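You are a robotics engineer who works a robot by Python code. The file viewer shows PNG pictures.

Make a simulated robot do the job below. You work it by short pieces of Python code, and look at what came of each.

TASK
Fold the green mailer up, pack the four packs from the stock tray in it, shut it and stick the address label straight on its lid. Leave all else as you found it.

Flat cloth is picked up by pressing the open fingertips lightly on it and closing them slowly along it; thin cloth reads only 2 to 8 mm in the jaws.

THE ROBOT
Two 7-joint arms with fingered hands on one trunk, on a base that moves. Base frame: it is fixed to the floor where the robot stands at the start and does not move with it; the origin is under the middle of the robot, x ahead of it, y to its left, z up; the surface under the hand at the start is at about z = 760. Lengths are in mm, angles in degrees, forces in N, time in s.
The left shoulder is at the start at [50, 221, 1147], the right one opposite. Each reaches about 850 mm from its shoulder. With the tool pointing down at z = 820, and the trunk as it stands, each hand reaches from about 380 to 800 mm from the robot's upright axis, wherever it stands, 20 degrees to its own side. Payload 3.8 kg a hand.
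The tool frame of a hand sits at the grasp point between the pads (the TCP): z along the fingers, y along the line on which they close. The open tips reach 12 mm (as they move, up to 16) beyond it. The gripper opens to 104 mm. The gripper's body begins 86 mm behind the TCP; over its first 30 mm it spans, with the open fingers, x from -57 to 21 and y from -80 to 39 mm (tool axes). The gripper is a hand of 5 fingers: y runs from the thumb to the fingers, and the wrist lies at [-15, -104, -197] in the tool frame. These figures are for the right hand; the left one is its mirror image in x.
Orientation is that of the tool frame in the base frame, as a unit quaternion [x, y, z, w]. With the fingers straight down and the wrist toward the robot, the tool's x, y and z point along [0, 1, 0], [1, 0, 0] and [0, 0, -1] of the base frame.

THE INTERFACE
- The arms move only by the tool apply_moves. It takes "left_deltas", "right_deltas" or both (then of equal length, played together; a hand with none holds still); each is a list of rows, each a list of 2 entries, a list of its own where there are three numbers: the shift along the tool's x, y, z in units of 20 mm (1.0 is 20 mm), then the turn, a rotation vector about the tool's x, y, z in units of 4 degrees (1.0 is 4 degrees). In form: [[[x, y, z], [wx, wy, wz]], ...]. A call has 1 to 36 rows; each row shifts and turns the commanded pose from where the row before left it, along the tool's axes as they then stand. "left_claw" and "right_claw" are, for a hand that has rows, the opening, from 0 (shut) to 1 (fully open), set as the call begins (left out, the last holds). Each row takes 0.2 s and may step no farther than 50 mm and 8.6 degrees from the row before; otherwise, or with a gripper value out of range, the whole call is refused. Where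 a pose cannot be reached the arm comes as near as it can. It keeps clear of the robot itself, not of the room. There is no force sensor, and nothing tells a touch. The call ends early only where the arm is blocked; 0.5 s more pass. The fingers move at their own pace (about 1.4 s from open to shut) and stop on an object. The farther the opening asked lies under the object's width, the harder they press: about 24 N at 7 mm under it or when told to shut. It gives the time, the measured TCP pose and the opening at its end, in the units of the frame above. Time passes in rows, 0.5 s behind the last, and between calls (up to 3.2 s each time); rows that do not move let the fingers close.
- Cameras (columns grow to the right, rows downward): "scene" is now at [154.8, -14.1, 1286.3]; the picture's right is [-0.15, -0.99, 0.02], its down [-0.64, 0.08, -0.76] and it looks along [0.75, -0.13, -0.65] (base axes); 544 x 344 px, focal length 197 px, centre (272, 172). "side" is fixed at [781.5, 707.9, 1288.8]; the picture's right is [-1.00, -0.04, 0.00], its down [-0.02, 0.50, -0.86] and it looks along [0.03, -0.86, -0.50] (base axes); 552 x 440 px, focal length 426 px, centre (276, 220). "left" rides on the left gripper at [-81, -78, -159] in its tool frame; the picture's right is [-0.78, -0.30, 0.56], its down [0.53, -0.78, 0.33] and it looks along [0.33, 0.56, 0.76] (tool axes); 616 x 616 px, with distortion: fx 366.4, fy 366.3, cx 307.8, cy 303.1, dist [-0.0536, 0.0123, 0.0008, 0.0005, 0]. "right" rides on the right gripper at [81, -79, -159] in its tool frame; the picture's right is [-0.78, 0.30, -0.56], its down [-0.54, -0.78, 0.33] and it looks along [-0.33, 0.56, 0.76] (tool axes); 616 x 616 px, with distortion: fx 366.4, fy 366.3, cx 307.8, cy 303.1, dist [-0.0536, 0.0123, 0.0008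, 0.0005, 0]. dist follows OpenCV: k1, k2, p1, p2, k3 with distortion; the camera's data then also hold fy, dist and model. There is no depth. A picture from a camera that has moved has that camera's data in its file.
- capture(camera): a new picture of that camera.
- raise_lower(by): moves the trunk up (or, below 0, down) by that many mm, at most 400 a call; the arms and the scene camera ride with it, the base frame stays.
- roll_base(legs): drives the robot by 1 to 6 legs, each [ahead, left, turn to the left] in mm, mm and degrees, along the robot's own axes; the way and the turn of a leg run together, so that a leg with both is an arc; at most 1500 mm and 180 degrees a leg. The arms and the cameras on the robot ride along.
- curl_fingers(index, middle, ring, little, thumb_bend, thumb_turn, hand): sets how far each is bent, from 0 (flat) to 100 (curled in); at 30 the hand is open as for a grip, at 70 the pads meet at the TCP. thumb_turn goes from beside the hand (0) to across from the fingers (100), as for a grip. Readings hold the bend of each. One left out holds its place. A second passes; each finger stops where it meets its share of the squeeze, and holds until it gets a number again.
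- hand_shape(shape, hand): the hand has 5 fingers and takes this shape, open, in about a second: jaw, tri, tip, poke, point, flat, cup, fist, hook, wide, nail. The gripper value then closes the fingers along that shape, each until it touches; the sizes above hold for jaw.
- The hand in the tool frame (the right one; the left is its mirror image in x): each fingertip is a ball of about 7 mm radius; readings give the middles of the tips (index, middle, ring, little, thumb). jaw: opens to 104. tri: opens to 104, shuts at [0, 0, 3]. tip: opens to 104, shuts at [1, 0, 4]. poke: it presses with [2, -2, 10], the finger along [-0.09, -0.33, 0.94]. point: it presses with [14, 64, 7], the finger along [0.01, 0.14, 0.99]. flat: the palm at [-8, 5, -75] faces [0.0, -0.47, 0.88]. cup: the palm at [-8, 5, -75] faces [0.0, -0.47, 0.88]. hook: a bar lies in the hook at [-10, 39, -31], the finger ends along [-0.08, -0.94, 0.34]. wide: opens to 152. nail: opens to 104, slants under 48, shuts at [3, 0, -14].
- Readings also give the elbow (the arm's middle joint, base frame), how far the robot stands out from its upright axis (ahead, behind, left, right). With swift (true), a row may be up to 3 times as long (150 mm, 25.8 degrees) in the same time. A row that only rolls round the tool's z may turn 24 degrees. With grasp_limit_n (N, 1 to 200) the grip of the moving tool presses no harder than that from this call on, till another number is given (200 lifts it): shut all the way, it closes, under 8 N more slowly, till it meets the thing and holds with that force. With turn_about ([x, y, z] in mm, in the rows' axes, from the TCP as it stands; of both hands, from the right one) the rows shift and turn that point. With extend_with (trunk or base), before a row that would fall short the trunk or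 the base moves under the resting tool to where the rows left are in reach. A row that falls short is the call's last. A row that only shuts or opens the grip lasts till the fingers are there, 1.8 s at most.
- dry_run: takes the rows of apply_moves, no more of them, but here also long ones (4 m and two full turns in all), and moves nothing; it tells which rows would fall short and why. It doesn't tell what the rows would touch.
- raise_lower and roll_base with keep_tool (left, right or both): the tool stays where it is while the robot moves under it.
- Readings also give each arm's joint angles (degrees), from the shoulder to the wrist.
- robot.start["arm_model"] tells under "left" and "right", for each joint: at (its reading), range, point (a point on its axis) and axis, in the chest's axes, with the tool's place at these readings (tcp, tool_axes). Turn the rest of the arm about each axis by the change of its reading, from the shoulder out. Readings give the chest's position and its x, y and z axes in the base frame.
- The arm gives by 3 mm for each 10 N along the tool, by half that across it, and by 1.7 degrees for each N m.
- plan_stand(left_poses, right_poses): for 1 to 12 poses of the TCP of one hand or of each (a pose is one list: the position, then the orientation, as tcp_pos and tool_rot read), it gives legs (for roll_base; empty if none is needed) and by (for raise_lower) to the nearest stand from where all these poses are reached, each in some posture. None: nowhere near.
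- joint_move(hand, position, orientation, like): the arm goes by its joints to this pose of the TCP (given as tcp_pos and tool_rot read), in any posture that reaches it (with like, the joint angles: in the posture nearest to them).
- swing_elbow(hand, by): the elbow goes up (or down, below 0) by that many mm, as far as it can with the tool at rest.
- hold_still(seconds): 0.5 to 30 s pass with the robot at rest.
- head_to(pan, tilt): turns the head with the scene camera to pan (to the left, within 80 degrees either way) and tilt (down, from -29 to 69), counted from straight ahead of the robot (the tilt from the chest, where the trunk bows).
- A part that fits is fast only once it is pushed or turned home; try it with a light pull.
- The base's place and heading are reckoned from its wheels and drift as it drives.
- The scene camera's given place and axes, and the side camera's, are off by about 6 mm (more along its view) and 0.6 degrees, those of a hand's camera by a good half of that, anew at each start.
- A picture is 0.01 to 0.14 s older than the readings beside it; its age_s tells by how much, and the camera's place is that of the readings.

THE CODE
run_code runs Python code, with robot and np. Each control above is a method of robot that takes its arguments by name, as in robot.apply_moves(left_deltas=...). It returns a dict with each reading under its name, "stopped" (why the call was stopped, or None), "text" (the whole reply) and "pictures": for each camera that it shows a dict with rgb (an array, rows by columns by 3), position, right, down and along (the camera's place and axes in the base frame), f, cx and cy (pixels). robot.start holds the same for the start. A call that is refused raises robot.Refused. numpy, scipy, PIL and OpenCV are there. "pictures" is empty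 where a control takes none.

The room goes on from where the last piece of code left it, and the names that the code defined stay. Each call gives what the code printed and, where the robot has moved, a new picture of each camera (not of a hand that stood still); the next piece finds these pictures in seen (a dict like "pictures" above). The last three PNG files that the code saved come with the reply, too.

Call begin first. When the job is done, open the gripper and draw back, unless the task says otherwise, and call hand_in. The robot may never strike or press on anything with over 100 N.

Request:
begin()

```text
The code runs in /workdir/runs/start0.
clock: 0.0
left_tcp_pos: [477.8, 186.2, 891.5]
left_tool_rot: [0.707, 0.707, -0.001, 0.0]
left_width: 103.3
left_shape: jaw
left_bend: [30.0, 30.0, 30.0, 30.0, 30.0, 97.0]
left_fingertips: [[-6.4, 58.1, 3.2], [11.0, 58.5, 4.1], [28.7, 60.3, -0.4], [42.4, 57.0, -18.8], [0.0, -59.8, 2.3]]
left_joint angles: [22.0, 23.5, -13.6, 127.8, 15.5, -98.5, 24.8]
left_elbow: [142.2, 333.4, 889.6]
right_tcp_pos: [431.5, -194.3, 980.0]
right_tool_rot: [0.708, 0.706, -0.001, -0.001]
right_width: 103.5
right_shape: jaw
right_bend: [30.0, 30.0, 30.0, 30.0, 30.0, 97.0]
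right_fingertips: [[5.5, 58.4, 3.3], [-11.3, 59.0, 4.5], [-28.3, 59.1, -1.1], [-42.6, 56.8, -18.8], [0.1, -58.8, 2.5]]
right_joint angles: [55.7, 65.0, -39.2, 138.3, 53.9, -91.9, 58.8]
right_elbow: [169.9, -477.4, 1067.9]
trunk travel left (down, up): [-225.0, 231.0]
robot x, y, heading: [0.6, -2.3, -0.0]
stands out: [553.0, 316.0, 399.0, 552.0]
chest position: [12.2, -0.6, 1151.9]
chest axes: [[0.99, 0.0, -0.141], [0.0, 1.0, 0.0], [0.141, 0.0, 0.99]]
head pan, tilt: [-8.6, 32.2]
at 0 s; pictures: scene, right, left, side
```

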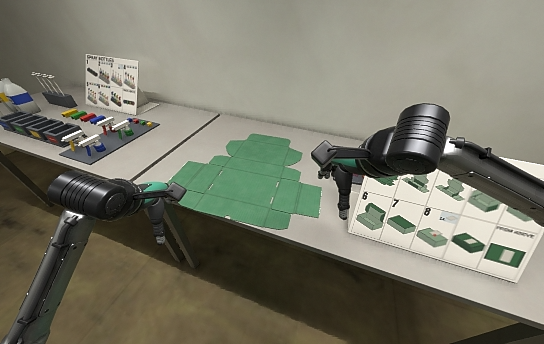

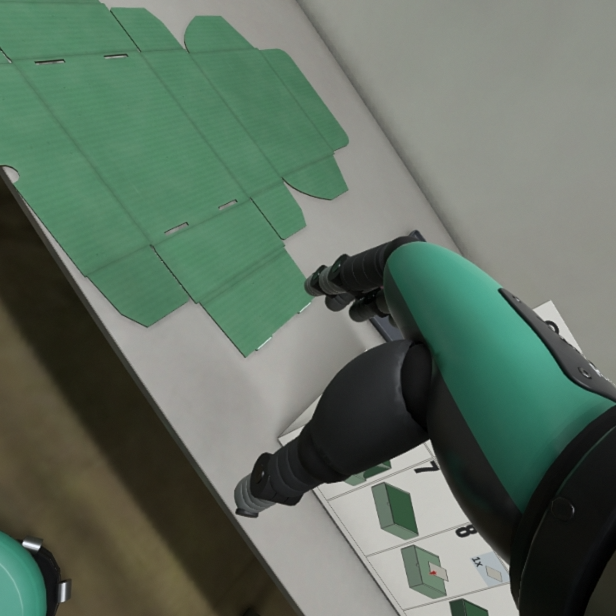

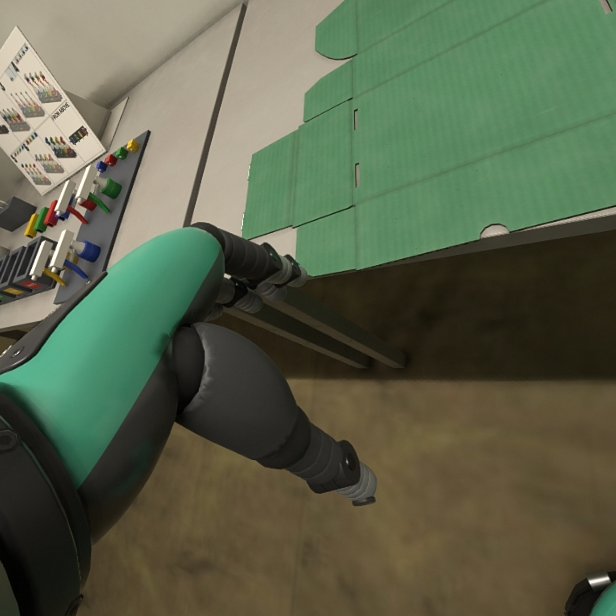

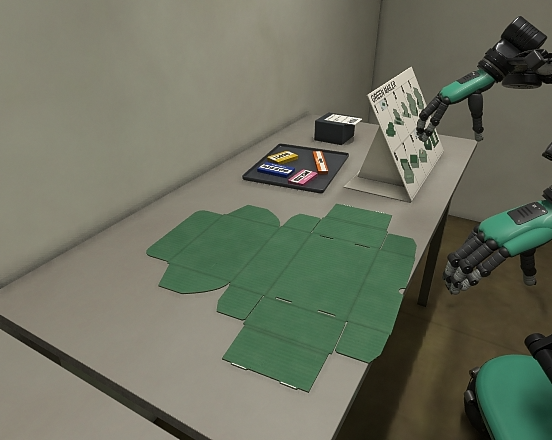

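```python
from PIL import Image
print(robot.start.keys())
for k,v in robot.start.items():
    if k not in ('pictures','text'): print(k, v)
P=robot.start['pictures']
for k,p in P.items():
    print(k,{a:b for a,b in p.items() if a!='rgb'})
def save(p,name,crop=None,s=2):
    im=Image.fromarray(p['rgb'] if isinstance(p,dict) else p)
    if crop: im=im.crop(crop)
    im=im.resize((int(im.width*s),int(im.height*s)),Image.LANCZOS)
    im.save(name)
save(P['scene'],'a.png',None,3)
save(P['side'],'b.png',None,2.5)
print([m for m in dir(robot) if not m.startswith('_')])
```

```text
dict_keys(['stopped', 'text', 'clock', 'left_tcp_pos', 'left_tool_rot', 'left_width', 'left_shape', 'left_bend', 'left_fingertips', 'left_joint angles', 'left_elbow', 'right_tcp_pos', 'right_tool_rot', 'right_width', 'right_shape', 'right_bend', 'right_fingertips', 'right_joint angles', 'right_elbow', 'trunk travel left (down, up)', 'robot x, y, heading', 'stands out', 'chest position', 'chest axes', 'head pan, tilt', 'pictures', 'arm_model'])
stopped None
clock 0.0
left_tcp_pos [477.8, 186.2, 891.5]
left_tool_rot [0.707, 0.707, -0.001, 0.0]
left_width 103.3
left_shape jaw
left_bend [30.0, 30.0, 30.0, 30.0, 30.0, 97.0]
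left_fingertips [[-6.4, 58.1, 3.2], [11.0, 58.5, 4.1], [28.7, 60.3, -0.4], [42.4, 57.0, -18.8], [0.0, -59.8, 2.3]]
left_joint angles [22.0, 23.5, -13.6, 127.8, 15.5, -98.5, 24.8]
left_elbow [142.2, 333.4, 889.6]
right_tcp_pos [431.5, -194.3, 980.0]
right_tool_rot [0.708, 0.706, -0.001, -0.001]
right_width 103.5
right_shape jaw
right_bend [30.0, 30.0, 30.0, 30.0, 30.0, 97.0]
right_fingertips [[5.5, 58.4, 3.3], [-11.3, 59.0, 4.5], [-28.3, 59.1, -1.1], [-42.6, 56.8, -18.8], [0.1, -58.8, 2.5]]
right_joint angles [55.7, 65.0, -39.2, 138.3, 53.9, -91.9, 58.8]
right_elbow [169.9, -477.4, 1067.9]
trunk travel left (down, up) [-225.0, 231.0]
robot x, y, heading [0.6, -2.3, -0.0]
stands out [553.0, 316.0, 399.0, 552.0]
chest position [12.2, -0.6, 1151.9]
chest axes [[0.99, 0.0, -0.141], [0.0, 1.0, 0.0], [0.141, 0.0, 0.99]]
head pan, tilt [-8.6, 32.2]
arm_model {'left': {'at': [22.03, 23.52, -13.59, 127.75, 15.53, -98.46, 24.78], 'range': [[-66.0, 170.0], [-23.0, 147.0], [-147.0, 147.0], [2.0, 144.0], [-164.0, 164.0], [-115.0, 115.0], [-172.0, 172.0]], 'point': [[39.7, 152.1, 0.2], [39.7, 221.1, 0.2], [69.9, 256.1, -74.2], [167.9, 331.3, -239.7], [248.5, 293.2, -176.9], [366.6, 200.7, -11.9], [405.5, 200.7, -50.7]], 'axis': [[0.0, -1.0, 0.0], [0.9269, 0.0, 0.3753], [-0.3441, -0.399, 0.8499], [-0.0722, -0.8913, -0.4477], [-0.5295, 0.4147, -0.7401], [-0.296, -0.9079, -0.2969], [-0.7085, 0.0001, 0.7057]], 'slides': [False, False, False, False, False, False, False], 'tcp': [497.8, 185.7, -192.4], 'tool_axes': [[0.0001, 1.0, 0.0], [0.99, -0.0001, 0.1411], [0.1411, 0.0, -0.99]]}, 'right': {'at': [55.73, 64.97, -39.16, 138.33, 53.87, -91.86, 58.8], 'range': [[-66.0, 170.0], [-23.0, 147.0], [-147.0, 147.0], [2.0, 144.0], [-164.0, 164.0], [-115.0, 115.0], [-172.0, 172.0]], 'point': [[39.7,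 -152.0, 0.2], [39.7, -221.1, 0.2], [70.4, -300.5, -20.6], [168.7, -477.8, -59.9], [231.8, -400.0, -16.6], [308.4, -209.4, 70.3], [347.3, -209.4, 31.5]], 'axis': [[0.0, -1.0, 0.0], [-0.563, 0.0, -0.8265], [0.3497, -0.9061, -0.2382], [-0.2251, -0.328, 0.9175], [0.3434, 0.8545, 0.3898], [0.6037, -0.5188, 0.6053], [0.7079, -0.0004, -0.7063]], 'slides': [False, False, False, False, False, False, False], 'tcp': [439.4, -194.5, -110.3], 'tool_axes': [[0.0009, 1.0, 0.0004], [0.9901, -0.0009, 0.1403], [0.1403, 0.0002, -0.9901]]}}
scene {'position': array([ 154.8,  -14.1, 1286.3]), 'right': array([-0.1472, -0.9889,  0.0209]), 'down': array([-0.641 ,  0.0793, -0.7634]), 'along': array([ 0.7533, -0.1258, -0.6455]), 'f': 196.6, 'cx': 272.0, 'cy': 172.0, 'age_s': 0.039}
right {'position': array([ 353. , -113.6, 1140.2]), 'right': array([ 0.2968, -0.7767,  0.5556]), 'down': array([-0.7768, -0.5347, -0.3325]), 'along': array([ 0.5553, -0.3329, -0.7621]), 'f': 366.4, 'cx': 307.8, 'cy': 303.1, 'fy': 366.3, 'dist': array([-0.0536,  0.0123,  0.0008,  0.0005,  0.    ]), 'model': 'radial', 'age_s': 0.02}
left {'position': array([ 398.1,  103.2, 1050.4]), 'right': array([-0.2964, -0.7757, -0.5571]), 'down': array([-0.777 ,  0.535 , -0.3315]), 'along': array([ 0.5553,  0.3346, -0.7613]), 'f': 366.4, 'cx': 307.8, 'cy': 303.1, 'fy': 366.3, 'dist': array([-0.0536,  0.0123,  0.0008,  0.0005,  0.    ]), 'model': 'radial', 'age_s': 0.032}
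side {'position': array([ 781.5,  707.9, 1288.8]), 'right': array([-0.9994, -0.0359,  0.    ]), 'down': array([-0.0181,  0.5036, -0.8637]), 'along': array([ 0.031 , -0.8632, -0.504 ]), 'f': 425.9, 'cx': 276.0, 'cy': 220.0, 'age_s': 0.05}
['Refused', 'start']
at 0 s; pictures: a.png, b.png
```

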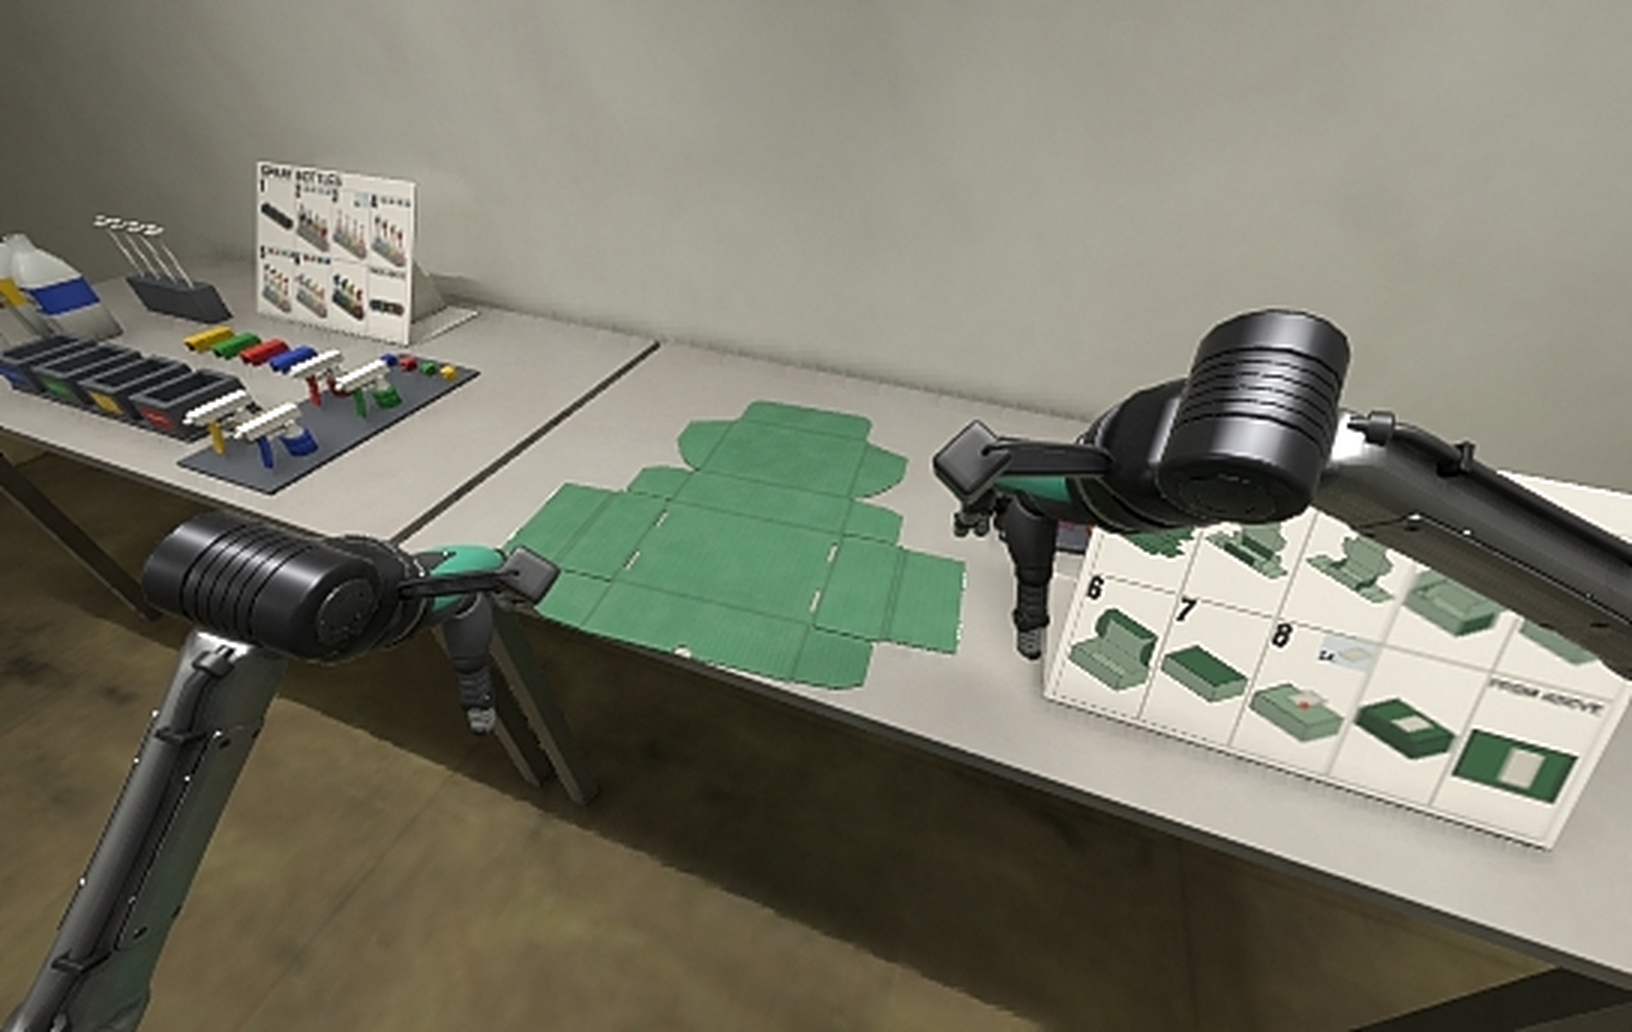

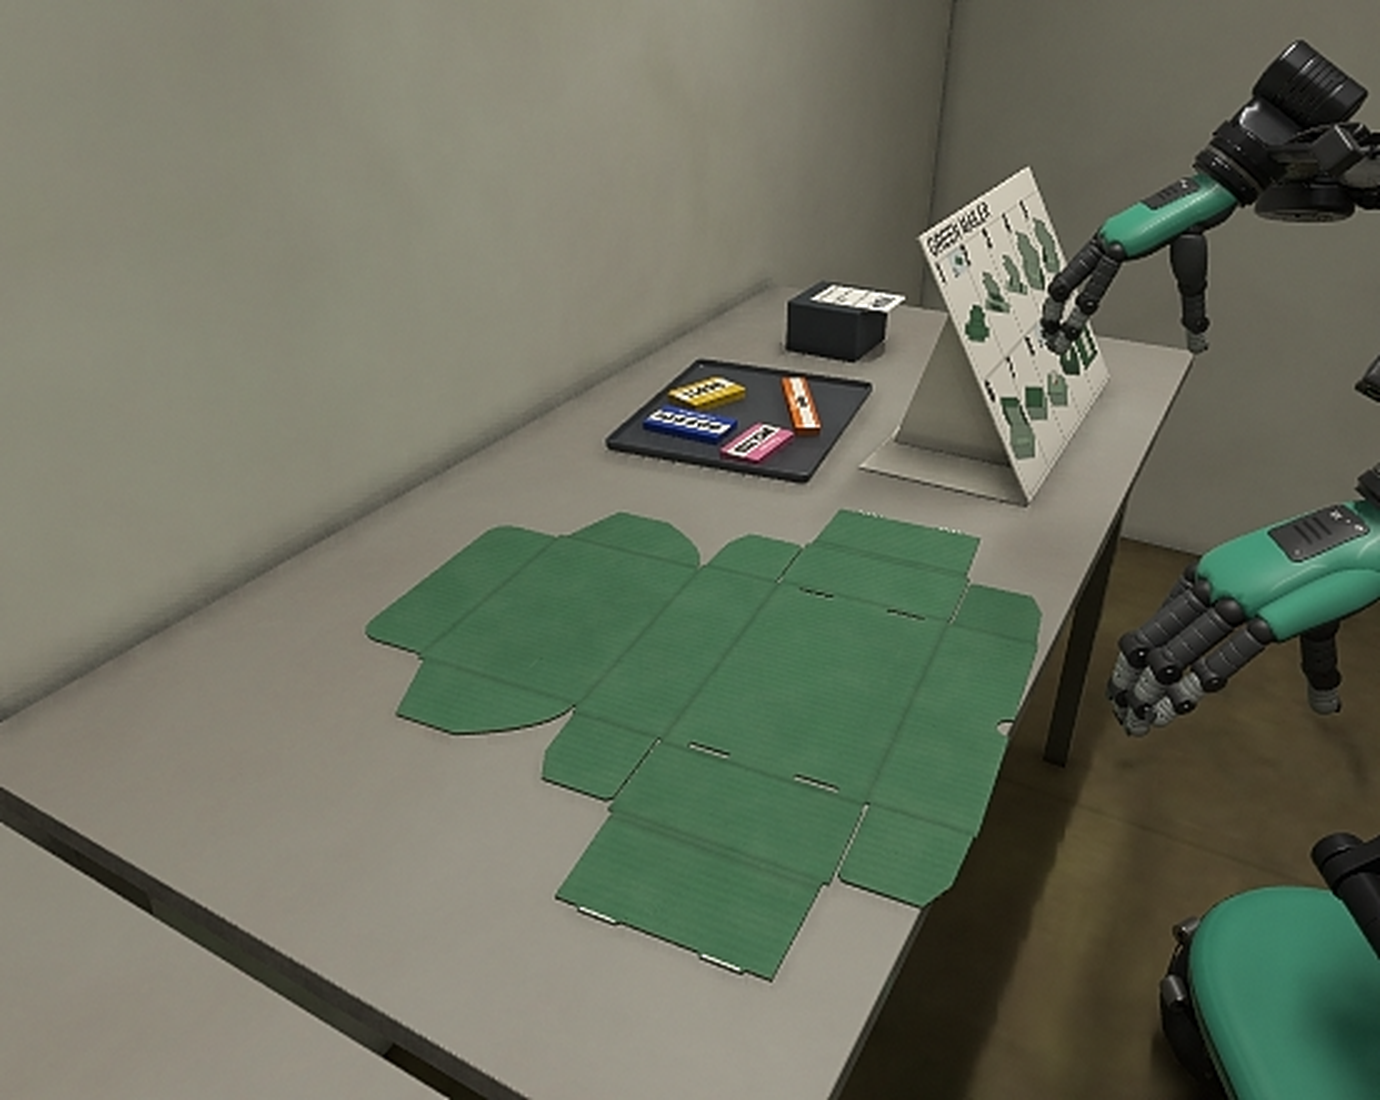

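```python
lib = r'''
import numpy as np, cv2, time
from PIL import Image, ImageDraw
from scipy.spatial.transform import Rotation as Rot, Slerp
np.set_printoptions(precision=1, suppress=True, linewidth=160)
def A(*a): return np.array(a if len(a)>1 else a[0],float)
def unit(v): v=np.array(v,float); return v/np.linalg.norm(v)
def save(p,name,crop=None,s=2):
    im=Image.fromarray(p['rgb'] if isinstance(p,dict) else p)
    if crop: im=im.crop(crop)
    im=im.resize((int(im.width*s),int(im.height*s)),Image.LANCZOS)
    im.save(name)
def camK(p):
    K=np.array([[p['f'],0,p['cx']],[0,p.get('fy',p['f']),p['cy']],[0,0,1.]])
    d=np.array(p.get('dist',np.zeros(5)),float)
    R=np.array([p['right'],p['down'],p['along']],float)
    U,_,Vt=np.linalg.svd(R); R=U@Vt
    return K,d,R,np.array(p['position'],float)
def proj(p,X):
    K,d,R,c=camK(p)
    X=np.array(X,float); sh=X.shape[:-1]
    Y=(X.reshape(-1,3)-c)@R.T
    z=np.maximum(Y[:,2],1e-3)
    x=Y[:,0]/z; y=Y[:,1]/z
    r2=x*x+y*y
    k=1+d[0]*r2+d[1]*r2*r2+d[4]*r2**3
    xd=x*k+2*d[2]*x*y+d[3]*(r2+2*x*x); yd=y*k+d[2]*(r2+2*y*y)+2*d[3]*x*y
    uv=np.stack([K[0,0]*xd+K[0,2],K[1,1]*yd+K[1,2]],-1)
    uv[(Y[:,2]<1)|(r2>6)]=-1e4
    return uv.reshape(sh+(2,))
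def ray(p,uv):
    K,d,R,c=camK(p)
    n=cv2.undistortPoints(np.array(uv,float).reshape(-1,1,2),K,d).reshape(-1,2)
    v=np.c_[n,np.ones(len(n))]@R
    return c, v/np.linalg.norm(v,axis=1,keepdims=True)
def onz(p,uv,z):
    c,v=ray(p,uv); t=(z-c[2])/v[:,2]
    r=c+v*t[:,None]
    return r[0] if np.array(uv).ndim==1 else r
def onplane(p,uv,o,n):
    c,v=ray(p,uv); n=A(n); t=((A(o)-c)@n)/(v@n)
    r=c+v*t[:,None]
    return r[0] if np.array(uv).ndim==1 else r
def tri(obs):
    M=np.zeros((3,3)); b=np.zeros(3); L=[]
    for p,uv in obs:
        c,v=ray(p,uv); v=v[0]; Q=np.eye(3)-np.outer(v,v); M+=Q; b+=Q@c; L.append((c,Q))
    X=np.linalg.solve(M,b)
    return X,[round(float(np.linalg.norm(Q@(X-c))),1) for c,Q in L]
def ortho(p,z,xr,yr,s=2,grid=50,name=None,T=None):
    # picture: up = +x, left = +y ; T optional (origin,Rmat) frame
    xs=np.arange(xr[1],xr[0],-1/s); ys=np.arange(yr[1],yr[0],-1/s)
    Y,X=np.meshgrid(ys,xs)
    W=np.stack([X,Y,np.full_like(X,z)],-1)
    if T is not None: W=W@T[1].T+T[0]
    uv=proj(p,W).astype(np.float32)
    im=cv2.remap(p['rgb'],uv[...,0],uv[...,1],cv2.INTER_CUBIC)
    if grid:
        ov=im.copy()
        for x in range(int(np.ceil(xr[0]/grid)*grid),int(xr[1]),grid):
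            r=int(round((xr[1]-x)*s)); cv2.line(ov,(0,r),(im.shape[1],r),(255,255,0),1); cv2.putText(im,str(x),(2,r-2),0,0.4,(255,0,0),1)
        for y in range(int(np.ceil(yr[0]/grid)*grid),int(yr[1]),grid):
            c=int(round((yr[1]-y)*s)); cv2.line(ov,(c,0),(c,im.shape[0]),(255,255,0),1); cv2.putText(im,str(y),(c+2,12),0,0.4,(255,0,0),1)
        im=cv2.addWeighted(im,0.75,ov,0.25,0)
    if name: Image.fromarray(im).save(name)
    return im
'''
open('lib1.py','w').write(lib); exec(lib)
ortho(P['side'],760,(300,1250),(-900,500),1.1,100,'a.png')
ortho(P['right'],760,(450,1100),(-300,400),1.7,50,'b.png')
ortho(P['left'],760,(450,1100),(-300,400),1.7,50,'c.png');
```

```text
at 0 s; pictures: a.png, b.png, c.png
```

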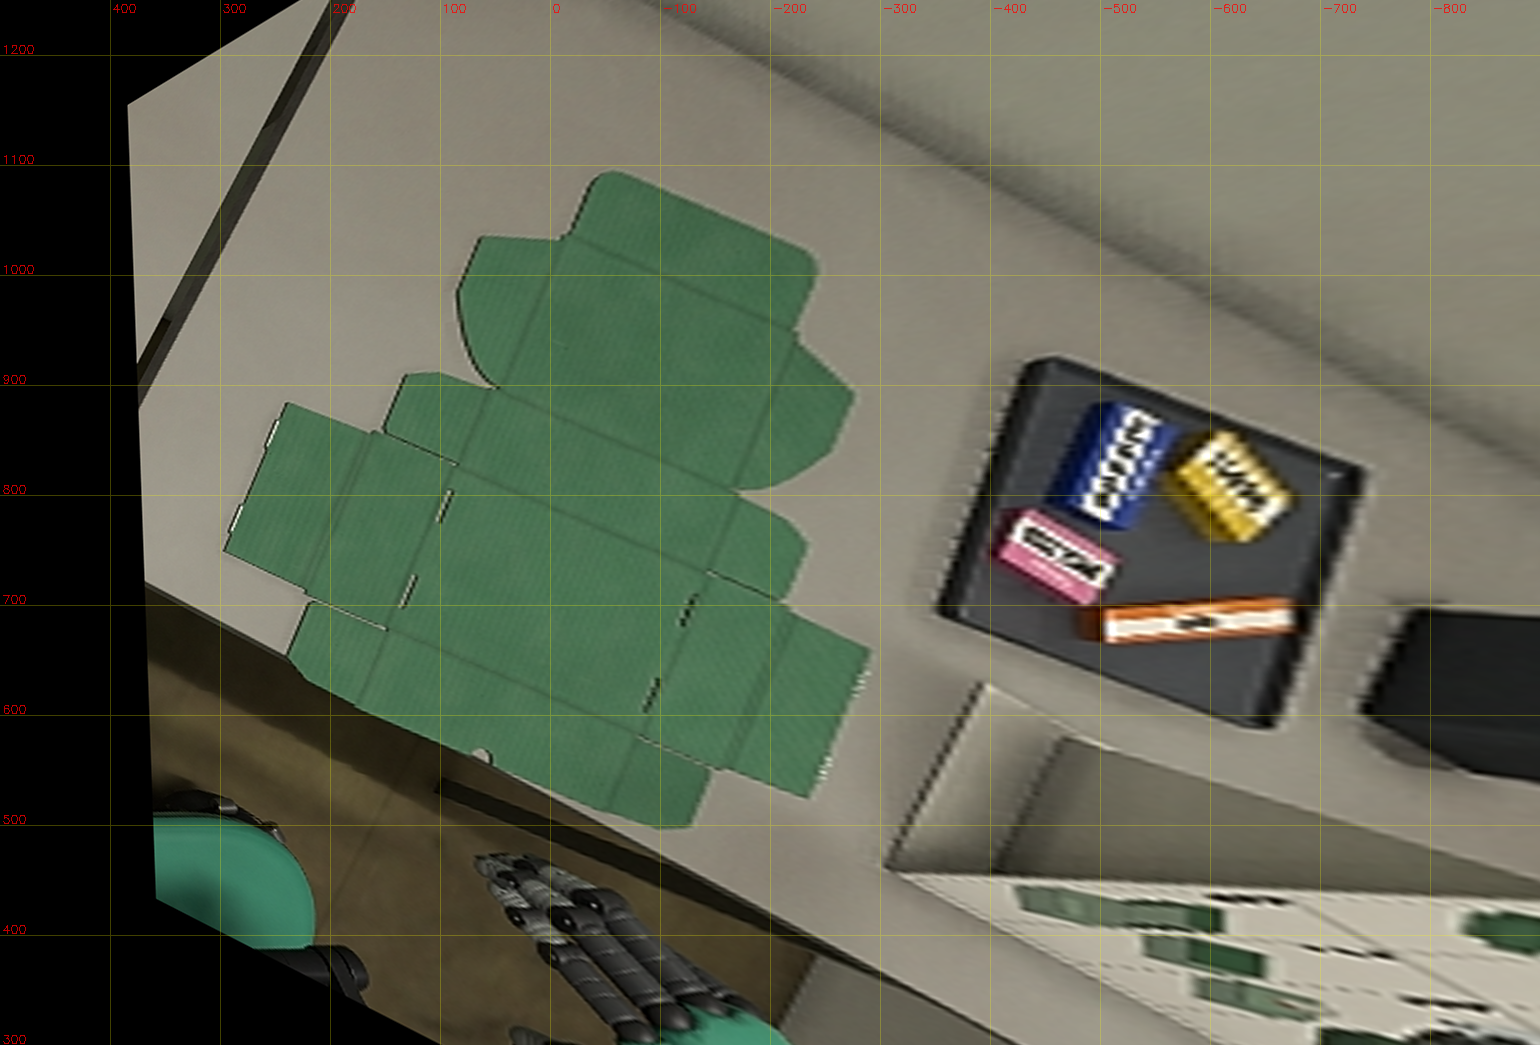

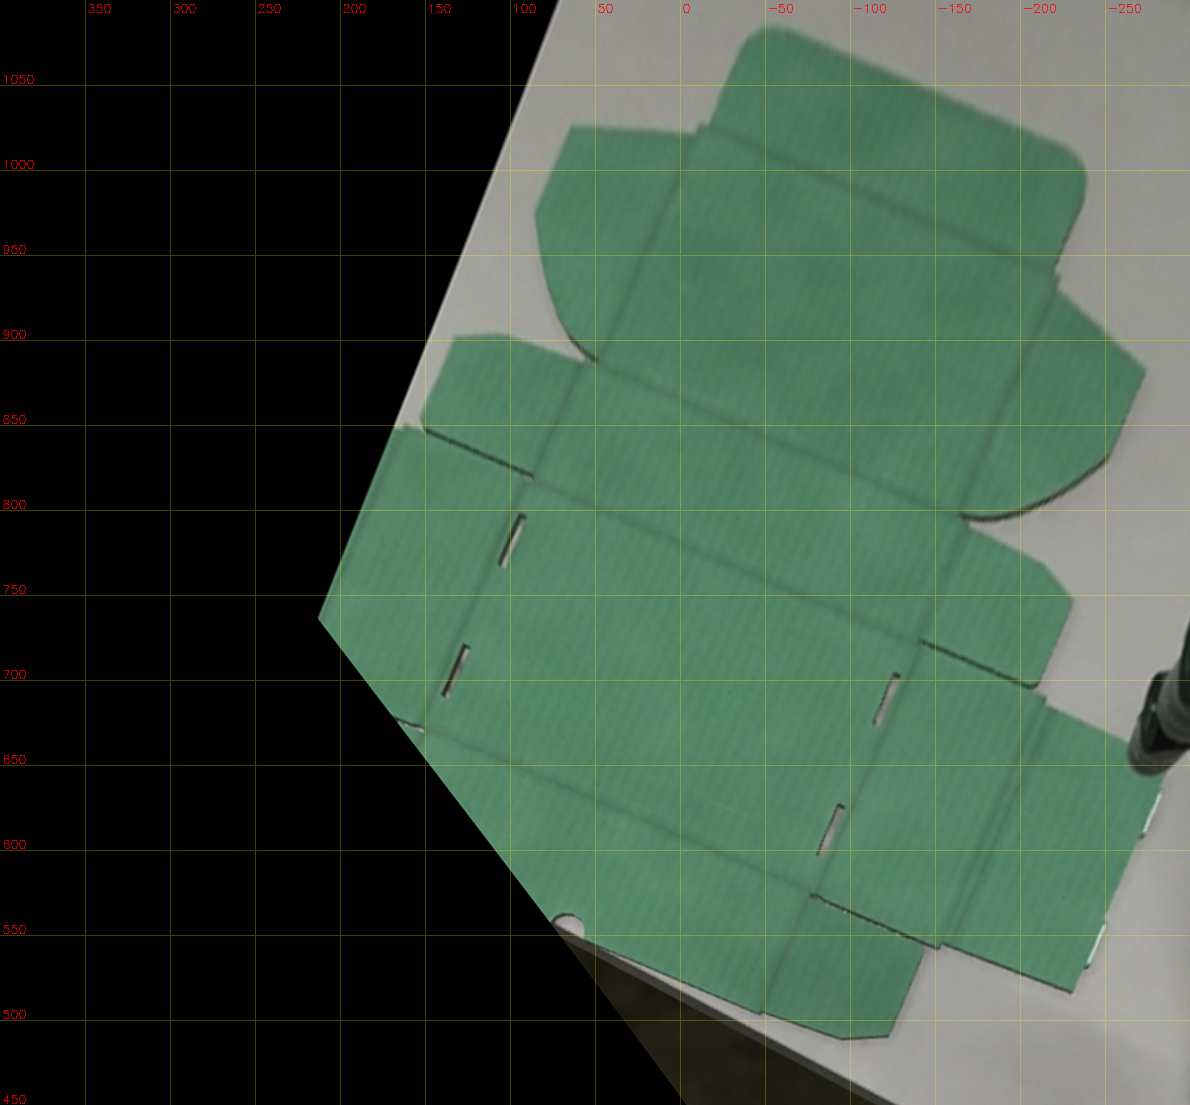

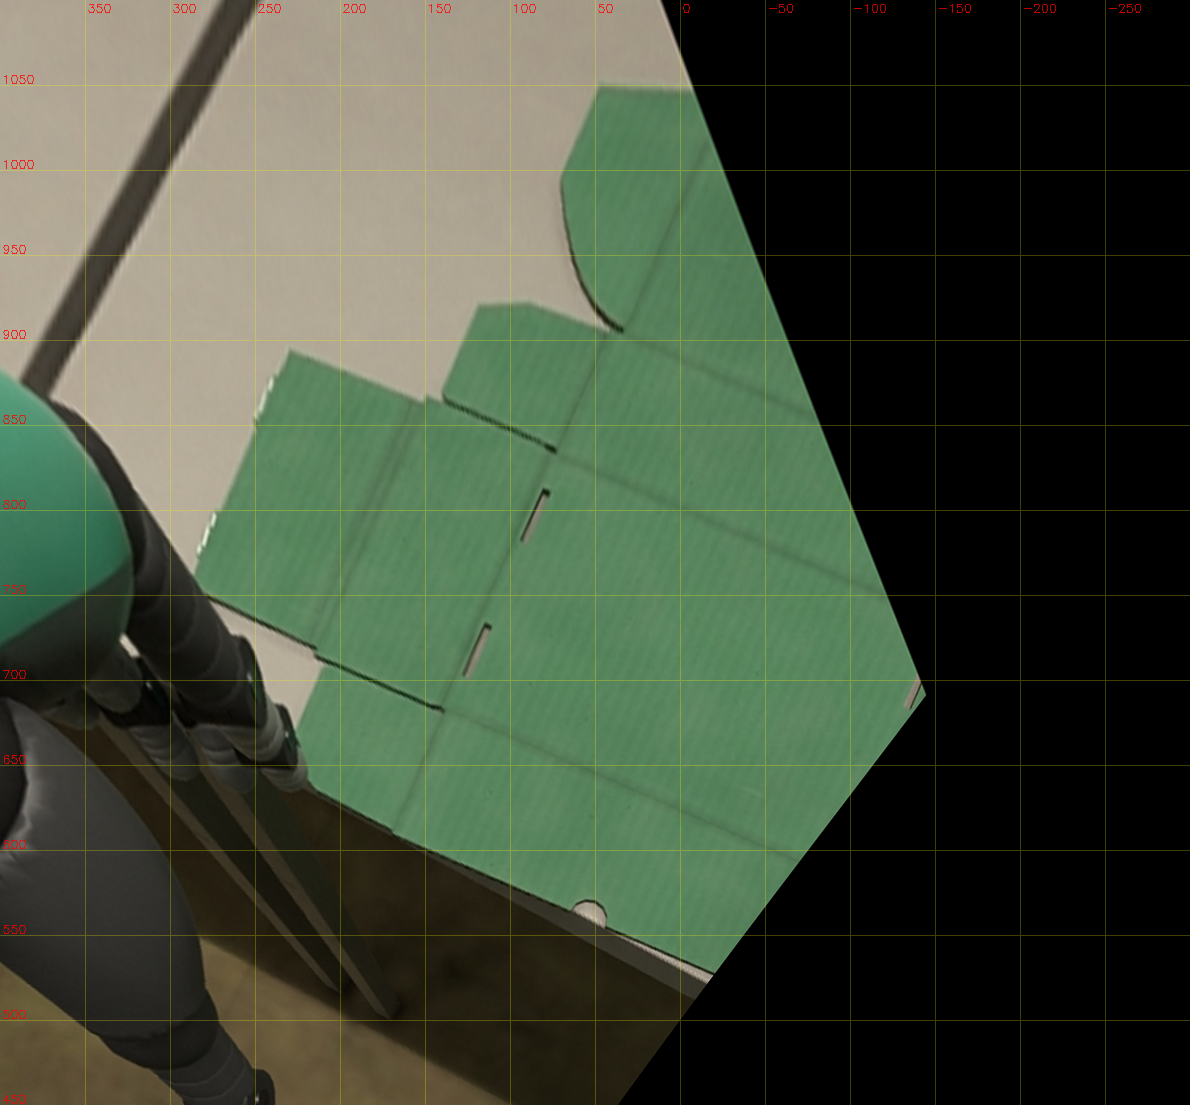

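```python
lib2 = r'''
S={}   # latest readings
CMD={} # commanded pose per hand (pos, Rmat)
def upd(r):
    for k,v in r.items():
        if k not in ('pictures','text'): S[k]=v
    if r.get('stopped'): print('STOPPED:',r['stopped'])
    return r
def pose(h):
    return A(S[h+'_tcp_pos']), Rot.from_quat(S[h+'_tool_rot']).as_matrix()
def sync(h=None):
    for k in ([h] if h else ['left','right']): CMD[k]=pose(k)
def Rz(a): return Rot.from_euler('z',a,degrees=True).as_matrix()
def Ry(a): return Rot.from_euler('y',a,degrees=True).as_matrix()
def Rx(a): return Rot.from_euler('x',a,degrees=True).as_matrix()
def Rax(ax,a): return Rot.from_rotvec(unit(ax)*np.radians(a)).as_matrix()
RD=np.array([[0,1,0],[1,0,0],[0,0,-1.]]).T
def ang(R1,R2): return np.degrees(Rot.from_matrix(R1.T@R2).magnitude())
def interp(p0,p1,step=25,astep=6,n=None):
    if n is None: n=max(1,int(np.ceil(max(np.linalg.norm(p1[0]-p0[0])/step, ang(p0[1],p1[1])/astep)-1e-9)))
    rv=Rot.from_matrix(p0[1].T@p1[1]).as_rotvec()
    return [(p0[0]+(p1[0]-p0[0])*t, p0[1]@Rot.from_rotvec(rv*t).as_matrix()) for t in np.arange(1,n+1)/n]
def rows_of(p0,ps):
    rows=[]
    for p in ps:
        d=p0[1].T@(p[0]-p0[0])/20
        w=np.degrees(Rot.from_matrix(p0[1].T@p[1]).as_rotvec())/4
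        rows.append([[float(x) for x in d],[float(x) for x in w]]); p0=p
    return rows
def dense(p0,wps,step=25,astep=6):
    out=[]
    for w in wps:
        w=(A(w[0]),np.array(w[1],float)); out+=interp(p0,w,step,astep); p0=w
    return out
'''
open('lib2.py','w').write(lib2); exec(lib2)
upd(robot.start); sync()
print(tri([(P['scene'],(1045/3,697/3)),(P['side'],(1028/2.5,503/2.5))]))
print(onz(P['scene'],(1550/3,850/3),760), onz(P['scene'],(1045/3,697/3),760))
# slots on the blank to get height
print(tri([(P['right'],(49,62)),(P['left'],(357,175)),(P['side'],(816/2.5,783/2.5))]))
print(tri([(P['right'],(116,56)),(P['left'],(356,119)),(P['side'],(709/2.5,750/2.5))]))
r=robot.dry_run(right_deltas=rows_of(CMD['right'],[(A(380,-200,1080),Rz(-45)@RD)]))
print(r['text'])
```

```text
(array([ 457.3, -308. ,  760.1]), [1.1, 1.1])
[ 258.4 -670.3  760. ] [ 456.3 -307.2  760. ]
(array([709.7, 126.8, 760.4]), [7.7, 8.4, 3.2])
(array([787.5,  93.2, 760.5]), [7.4, 9.1, 3.6])
every row is in reach
right fingertips at the last pose, as now bent (base frame): [[424.0, -237.0, 1078.0], [413.0, -250.0, 1077.0], [401.0, -262.0, 1081.0], [389.0, -271.0, 1100.0], [337.0, -159.0, 1079.0]]
at 0 s; pictures: scene, side
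```

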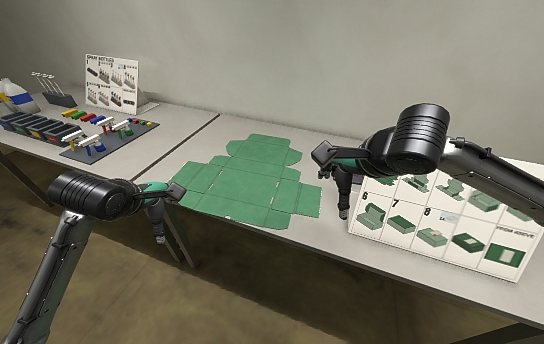

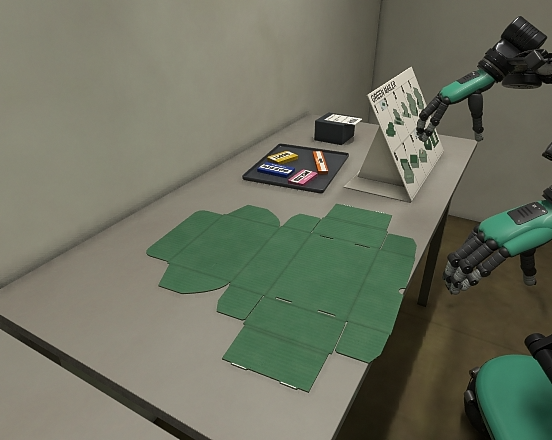

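```python
lib3 = r'''
LAST={}
def play(L=None,R=None,lc=None,rc=None,quiet=False,**kw):
    # L,R: lists of absolute poses, one for each row
    n=max(len(L or []),len(R or []))
    if L is not None and len(L)<n: L=L+[L[-1] if L else CMD['left']]*(n-len(L))
    if R is not None and len(R)<n: R=R+[R[-1] if R else CMD['right']]*(n-len(R))
    i=0; r=None
    while i<n:
        j=min(n,i+36); a=dict(kw)
        if L is not None:
            a['left_deltas']=rows_of(CMD['left'],L[i:j])
            if lc is not None: a['left_claw']=lc
        if R is not None:
            a['right_deltas']=rows_of(CMD['right'],R[i:j])
            if rc is not None: a['right_claw']=rc
        r=upd(robot.apply_moves(**a)); LAST.update(r['pictures']); LAST['r']=r
        if L is not None: CMD['left']=L[j-1]
        if R is not None: CMD['right']=R[j-1]
        bad=bool(r.get('stopped'))
        for h,W in (('left',L),('right',R)):
            if W is None: continue
            p=pose(h); e=p[0]-CMD[h][0]
            if not quiet or bad: print(h,'at',p[0],'err',e,'ang %.1f'%ang(p[1],CMD[h][1]),'w',S[h+'_width'])
        if bad:
            print(r['text'][:600]); sync(); return r
        i=j
    return r
def go(L=None,R=None,step=25,astep=6,**kw):
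    if isinstance(L,tuple): L=[L]
    if isinstance(R,tuple): R=[R]
    l=dense(CMD['left'],L,step,astep) if L else None
    r=dense(CMD['right'],R,step,astep) if R else None
    return play(l,r,**kw)
def cap(c):
    r=robot.capture(camera=c); upd(r); LAST.update(r['pictures']); return r['pictures'][c]
def dry(L=None,R=None):
    a={}
    if L: a['left_deltas']=rows_of(CMD['left'],L)
    if R: a['right_deltas']=rows_of(CMD['right'],R)
    print(robot.dry_run(**a)['text'][:900])
'''
open('lib3.py','w').write(lib3); exec(lib3)
VIEWS=[]
def keep(c,tag=''):
    p=cap(c); VIEWS.append(dict(cam=c,p=p,tag=tag,pose=pose(c) if c in('left','right') else None,S=dict(S))); return p
keep('left','start'); keep('right','start')
dry(R=[(A(400,-230,1100),RD),(A(330,-440,1110),Rz(-40)@RD)])
```

```text
every row is in reach
right fingertips at the last pose, as now bent (base frame): [[378.0, -473.0, 1108.0], [368.0, -487.0, 1107.0], [357.0, -500.0, 1111.0], [345.0, -510.0, 1130.0], [284.0, -403.0, 1109.0]]
at 0 s; pictures: scene, side
```

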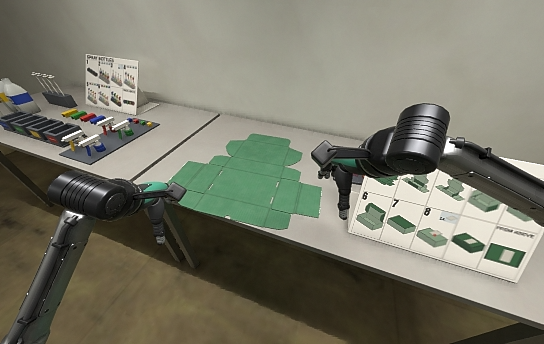

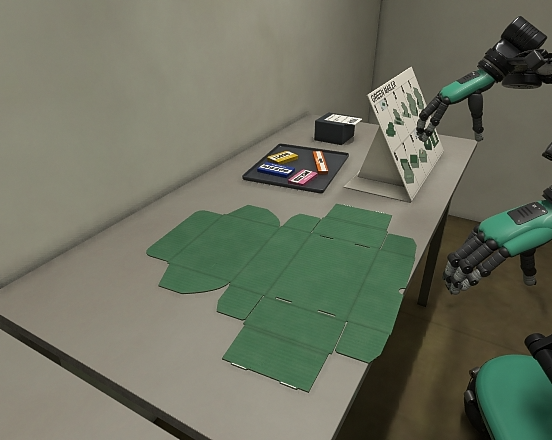

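```python
go(R=[(A(400,-230,1080),RD),(A(300,-440,1070),Rz(-35)@RD)])
p=keep('right','board')
print(S['right_joint angles'],S['right_elbow'])
```

```text
right at [ 300.3 -440.7 1072.1] err [ 0.3 -0.7  2.1] ang 0.3 w 103.5
[75.2, 135.4, -47.5, 141.6, 91.4, -68.2, 52.9] [-119.4, -442.7, 1240.3]
at 4 s; pictures: scene, right, side
```

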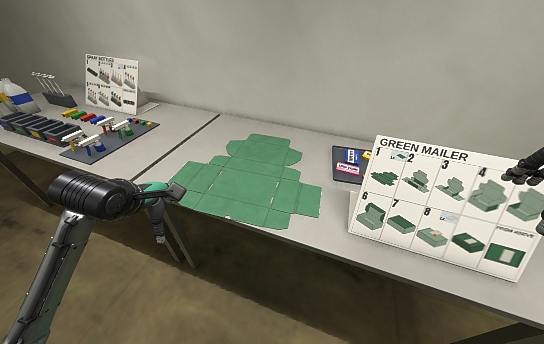

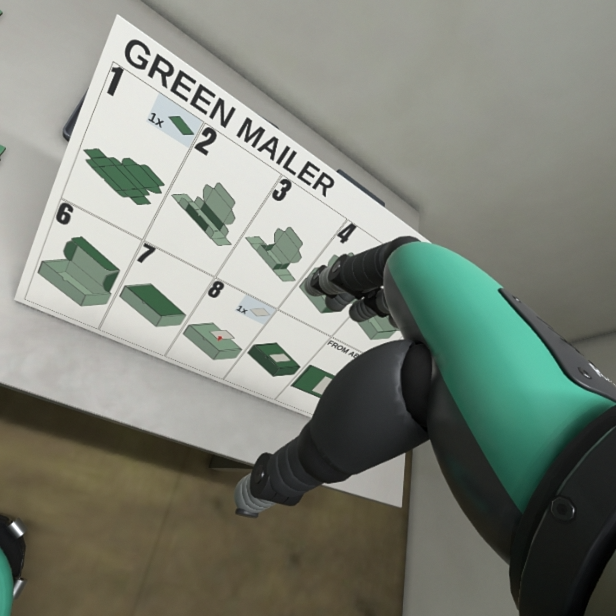

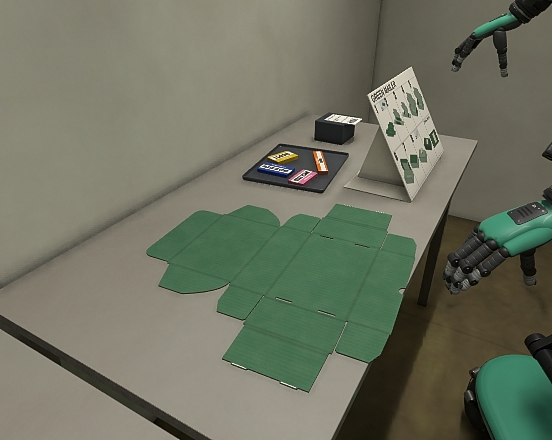

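```python
p1=p
TL,_=tri([(p1,(118,15)),(P['side'],(920/2.5,237/2.5))]); print(TL,_)
go(R=[(A(230,-560,1030),Rz(-40)@RD)])
p2=keep('right','board')
go(R=[(A(160,-680,1000),Rz(-45)@RD)])
p3=keep('right','board')
BL=A(457,-308,760); u=unit(A(258.4,-670.3,760)-BL); v=TL-BL; v=unit(v-u*(v@u))
Tb=(BL,np.array([v,-u,np.cross(v,-u)]).T)
ortho(p2,0,(-10,300),(-430,10),3.2,0,'a.png',Tb)
ortho(p3,0,(-10,300),(-430,10),3.2,0,'b.png',Tb);
```

```text
[ 590.5 -371.6 1022.7] [1.4, 1.4]
right at [ 231.4 -561.8 1031.1] err [ 1.4 -1.8  1.1] ang 0.5 w 103.5
right at [ 161.3 -683.5  998.5] err [ 1.3 -3.5 -1.5] ang 0.3 w 103.5
at 7 s; pictures: scene, right, side, a.png, b.png
```

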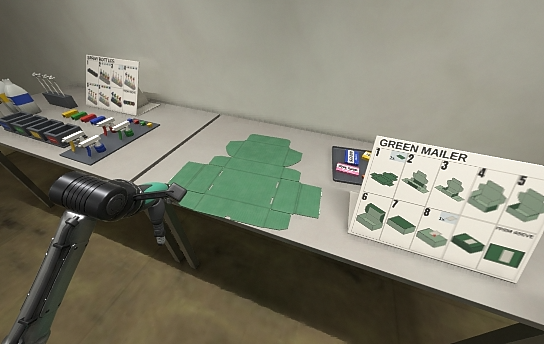

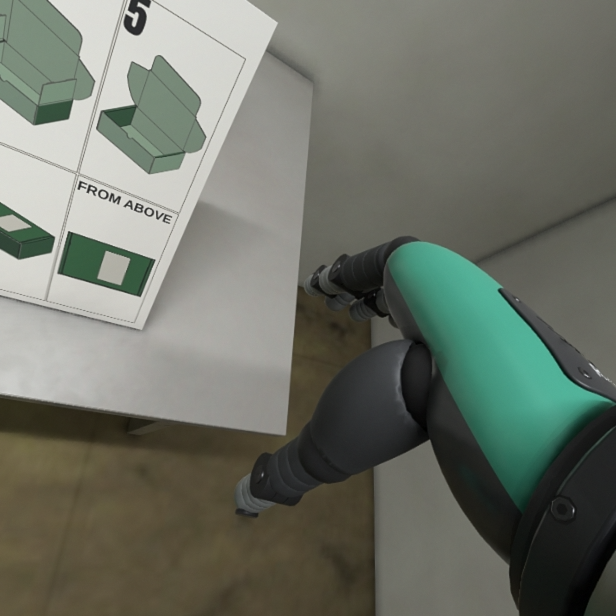

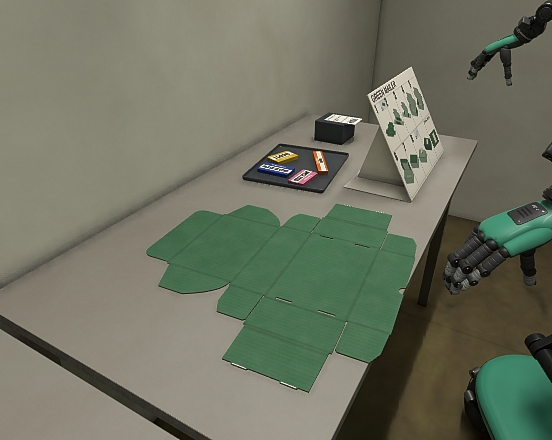

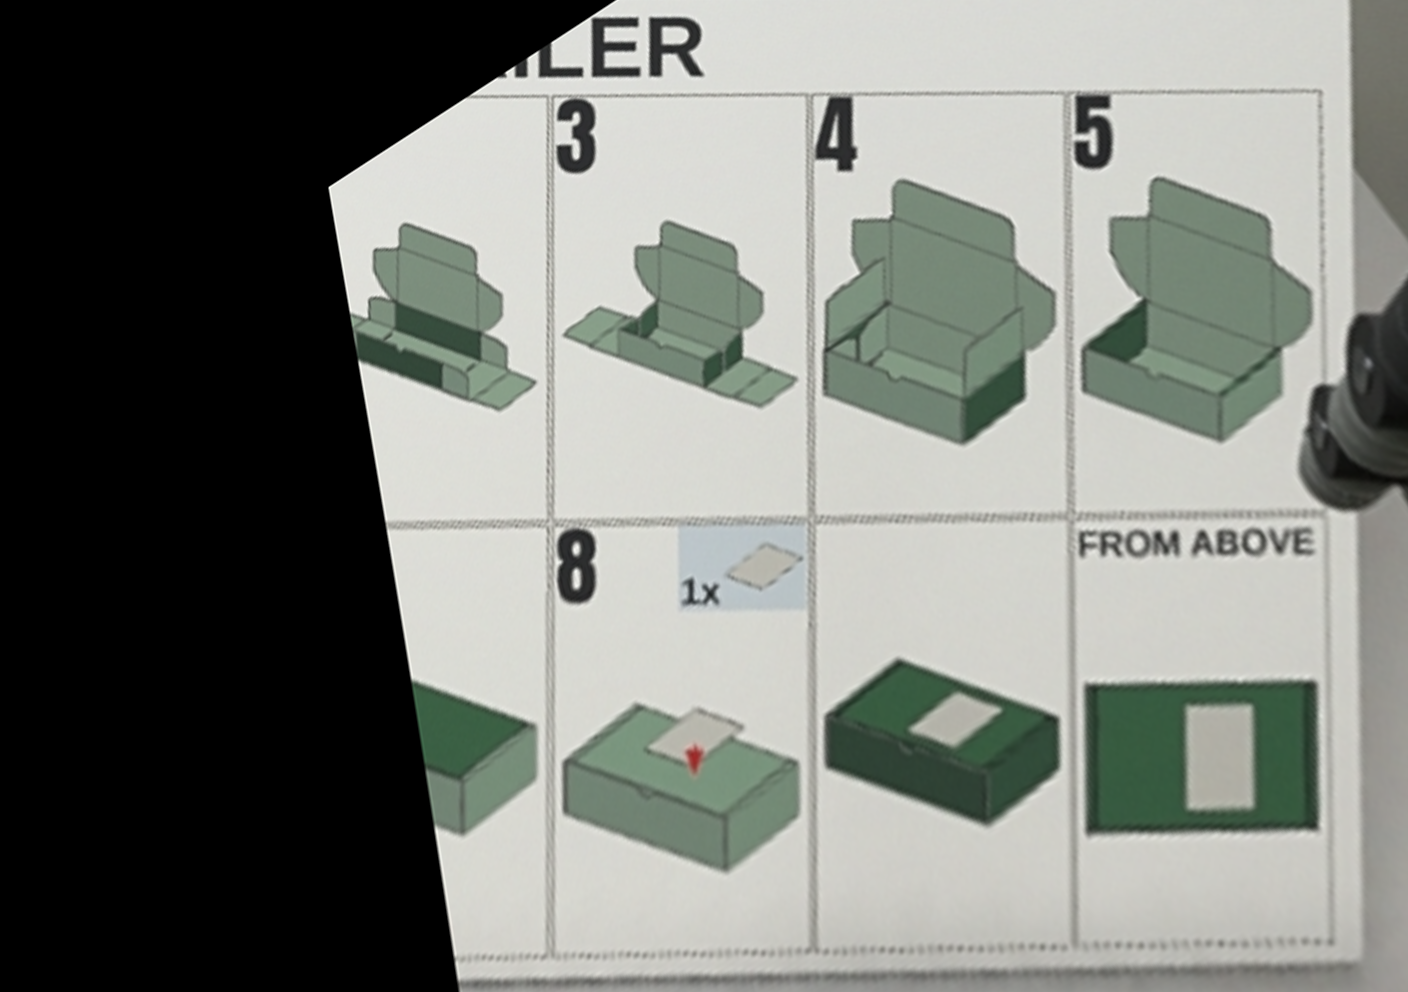

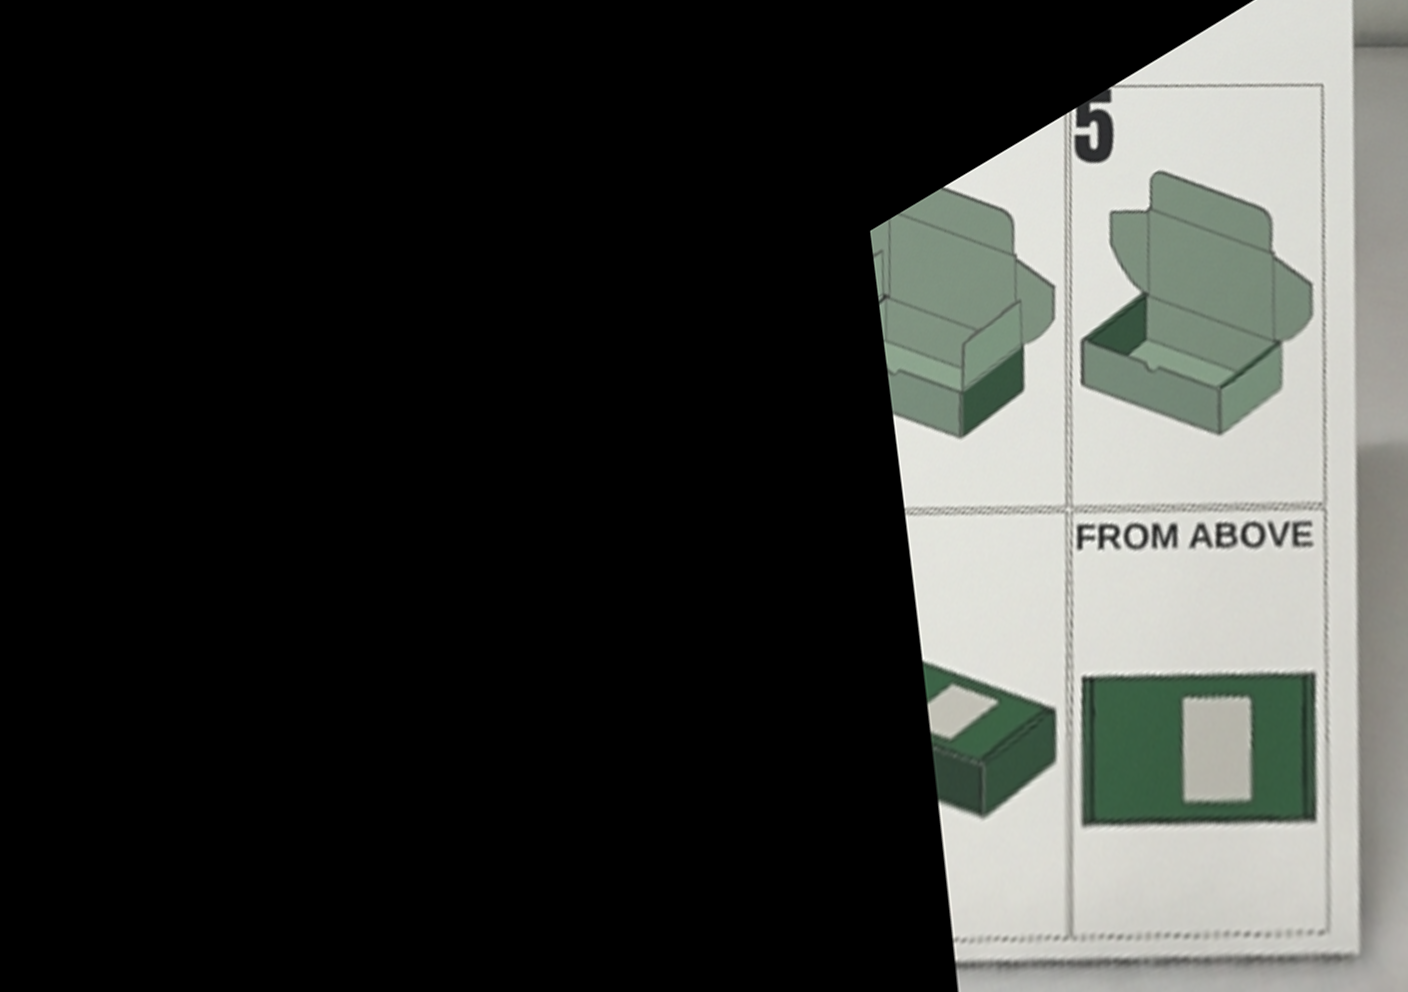

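```python
ortho(p1,0,(0,270),(-260,10),3.5,0,'a.png',Tb)
go(R=[(A(230,-560,1080),Rz(-40)@RD),(A(350,-500,1130),Rz(-35)@RD),(A(520,-560,1130),Rz(-30)@RD)])
p4=keep('right','tray')
print(S['right_joint angles'],S['right_elbow'])
```

```text
right at [ 520.1 -560.5 1129.8] err [ 0.1 -0.5 -0.2] ang 0.1 w 103.5
[85.6, 75.1, -42.8, 80.8, 61.6, -91.2, 25.4] [145.8, -498.8, 1148.3]
at 12 s; pictures: scene, right, side, a.png
```

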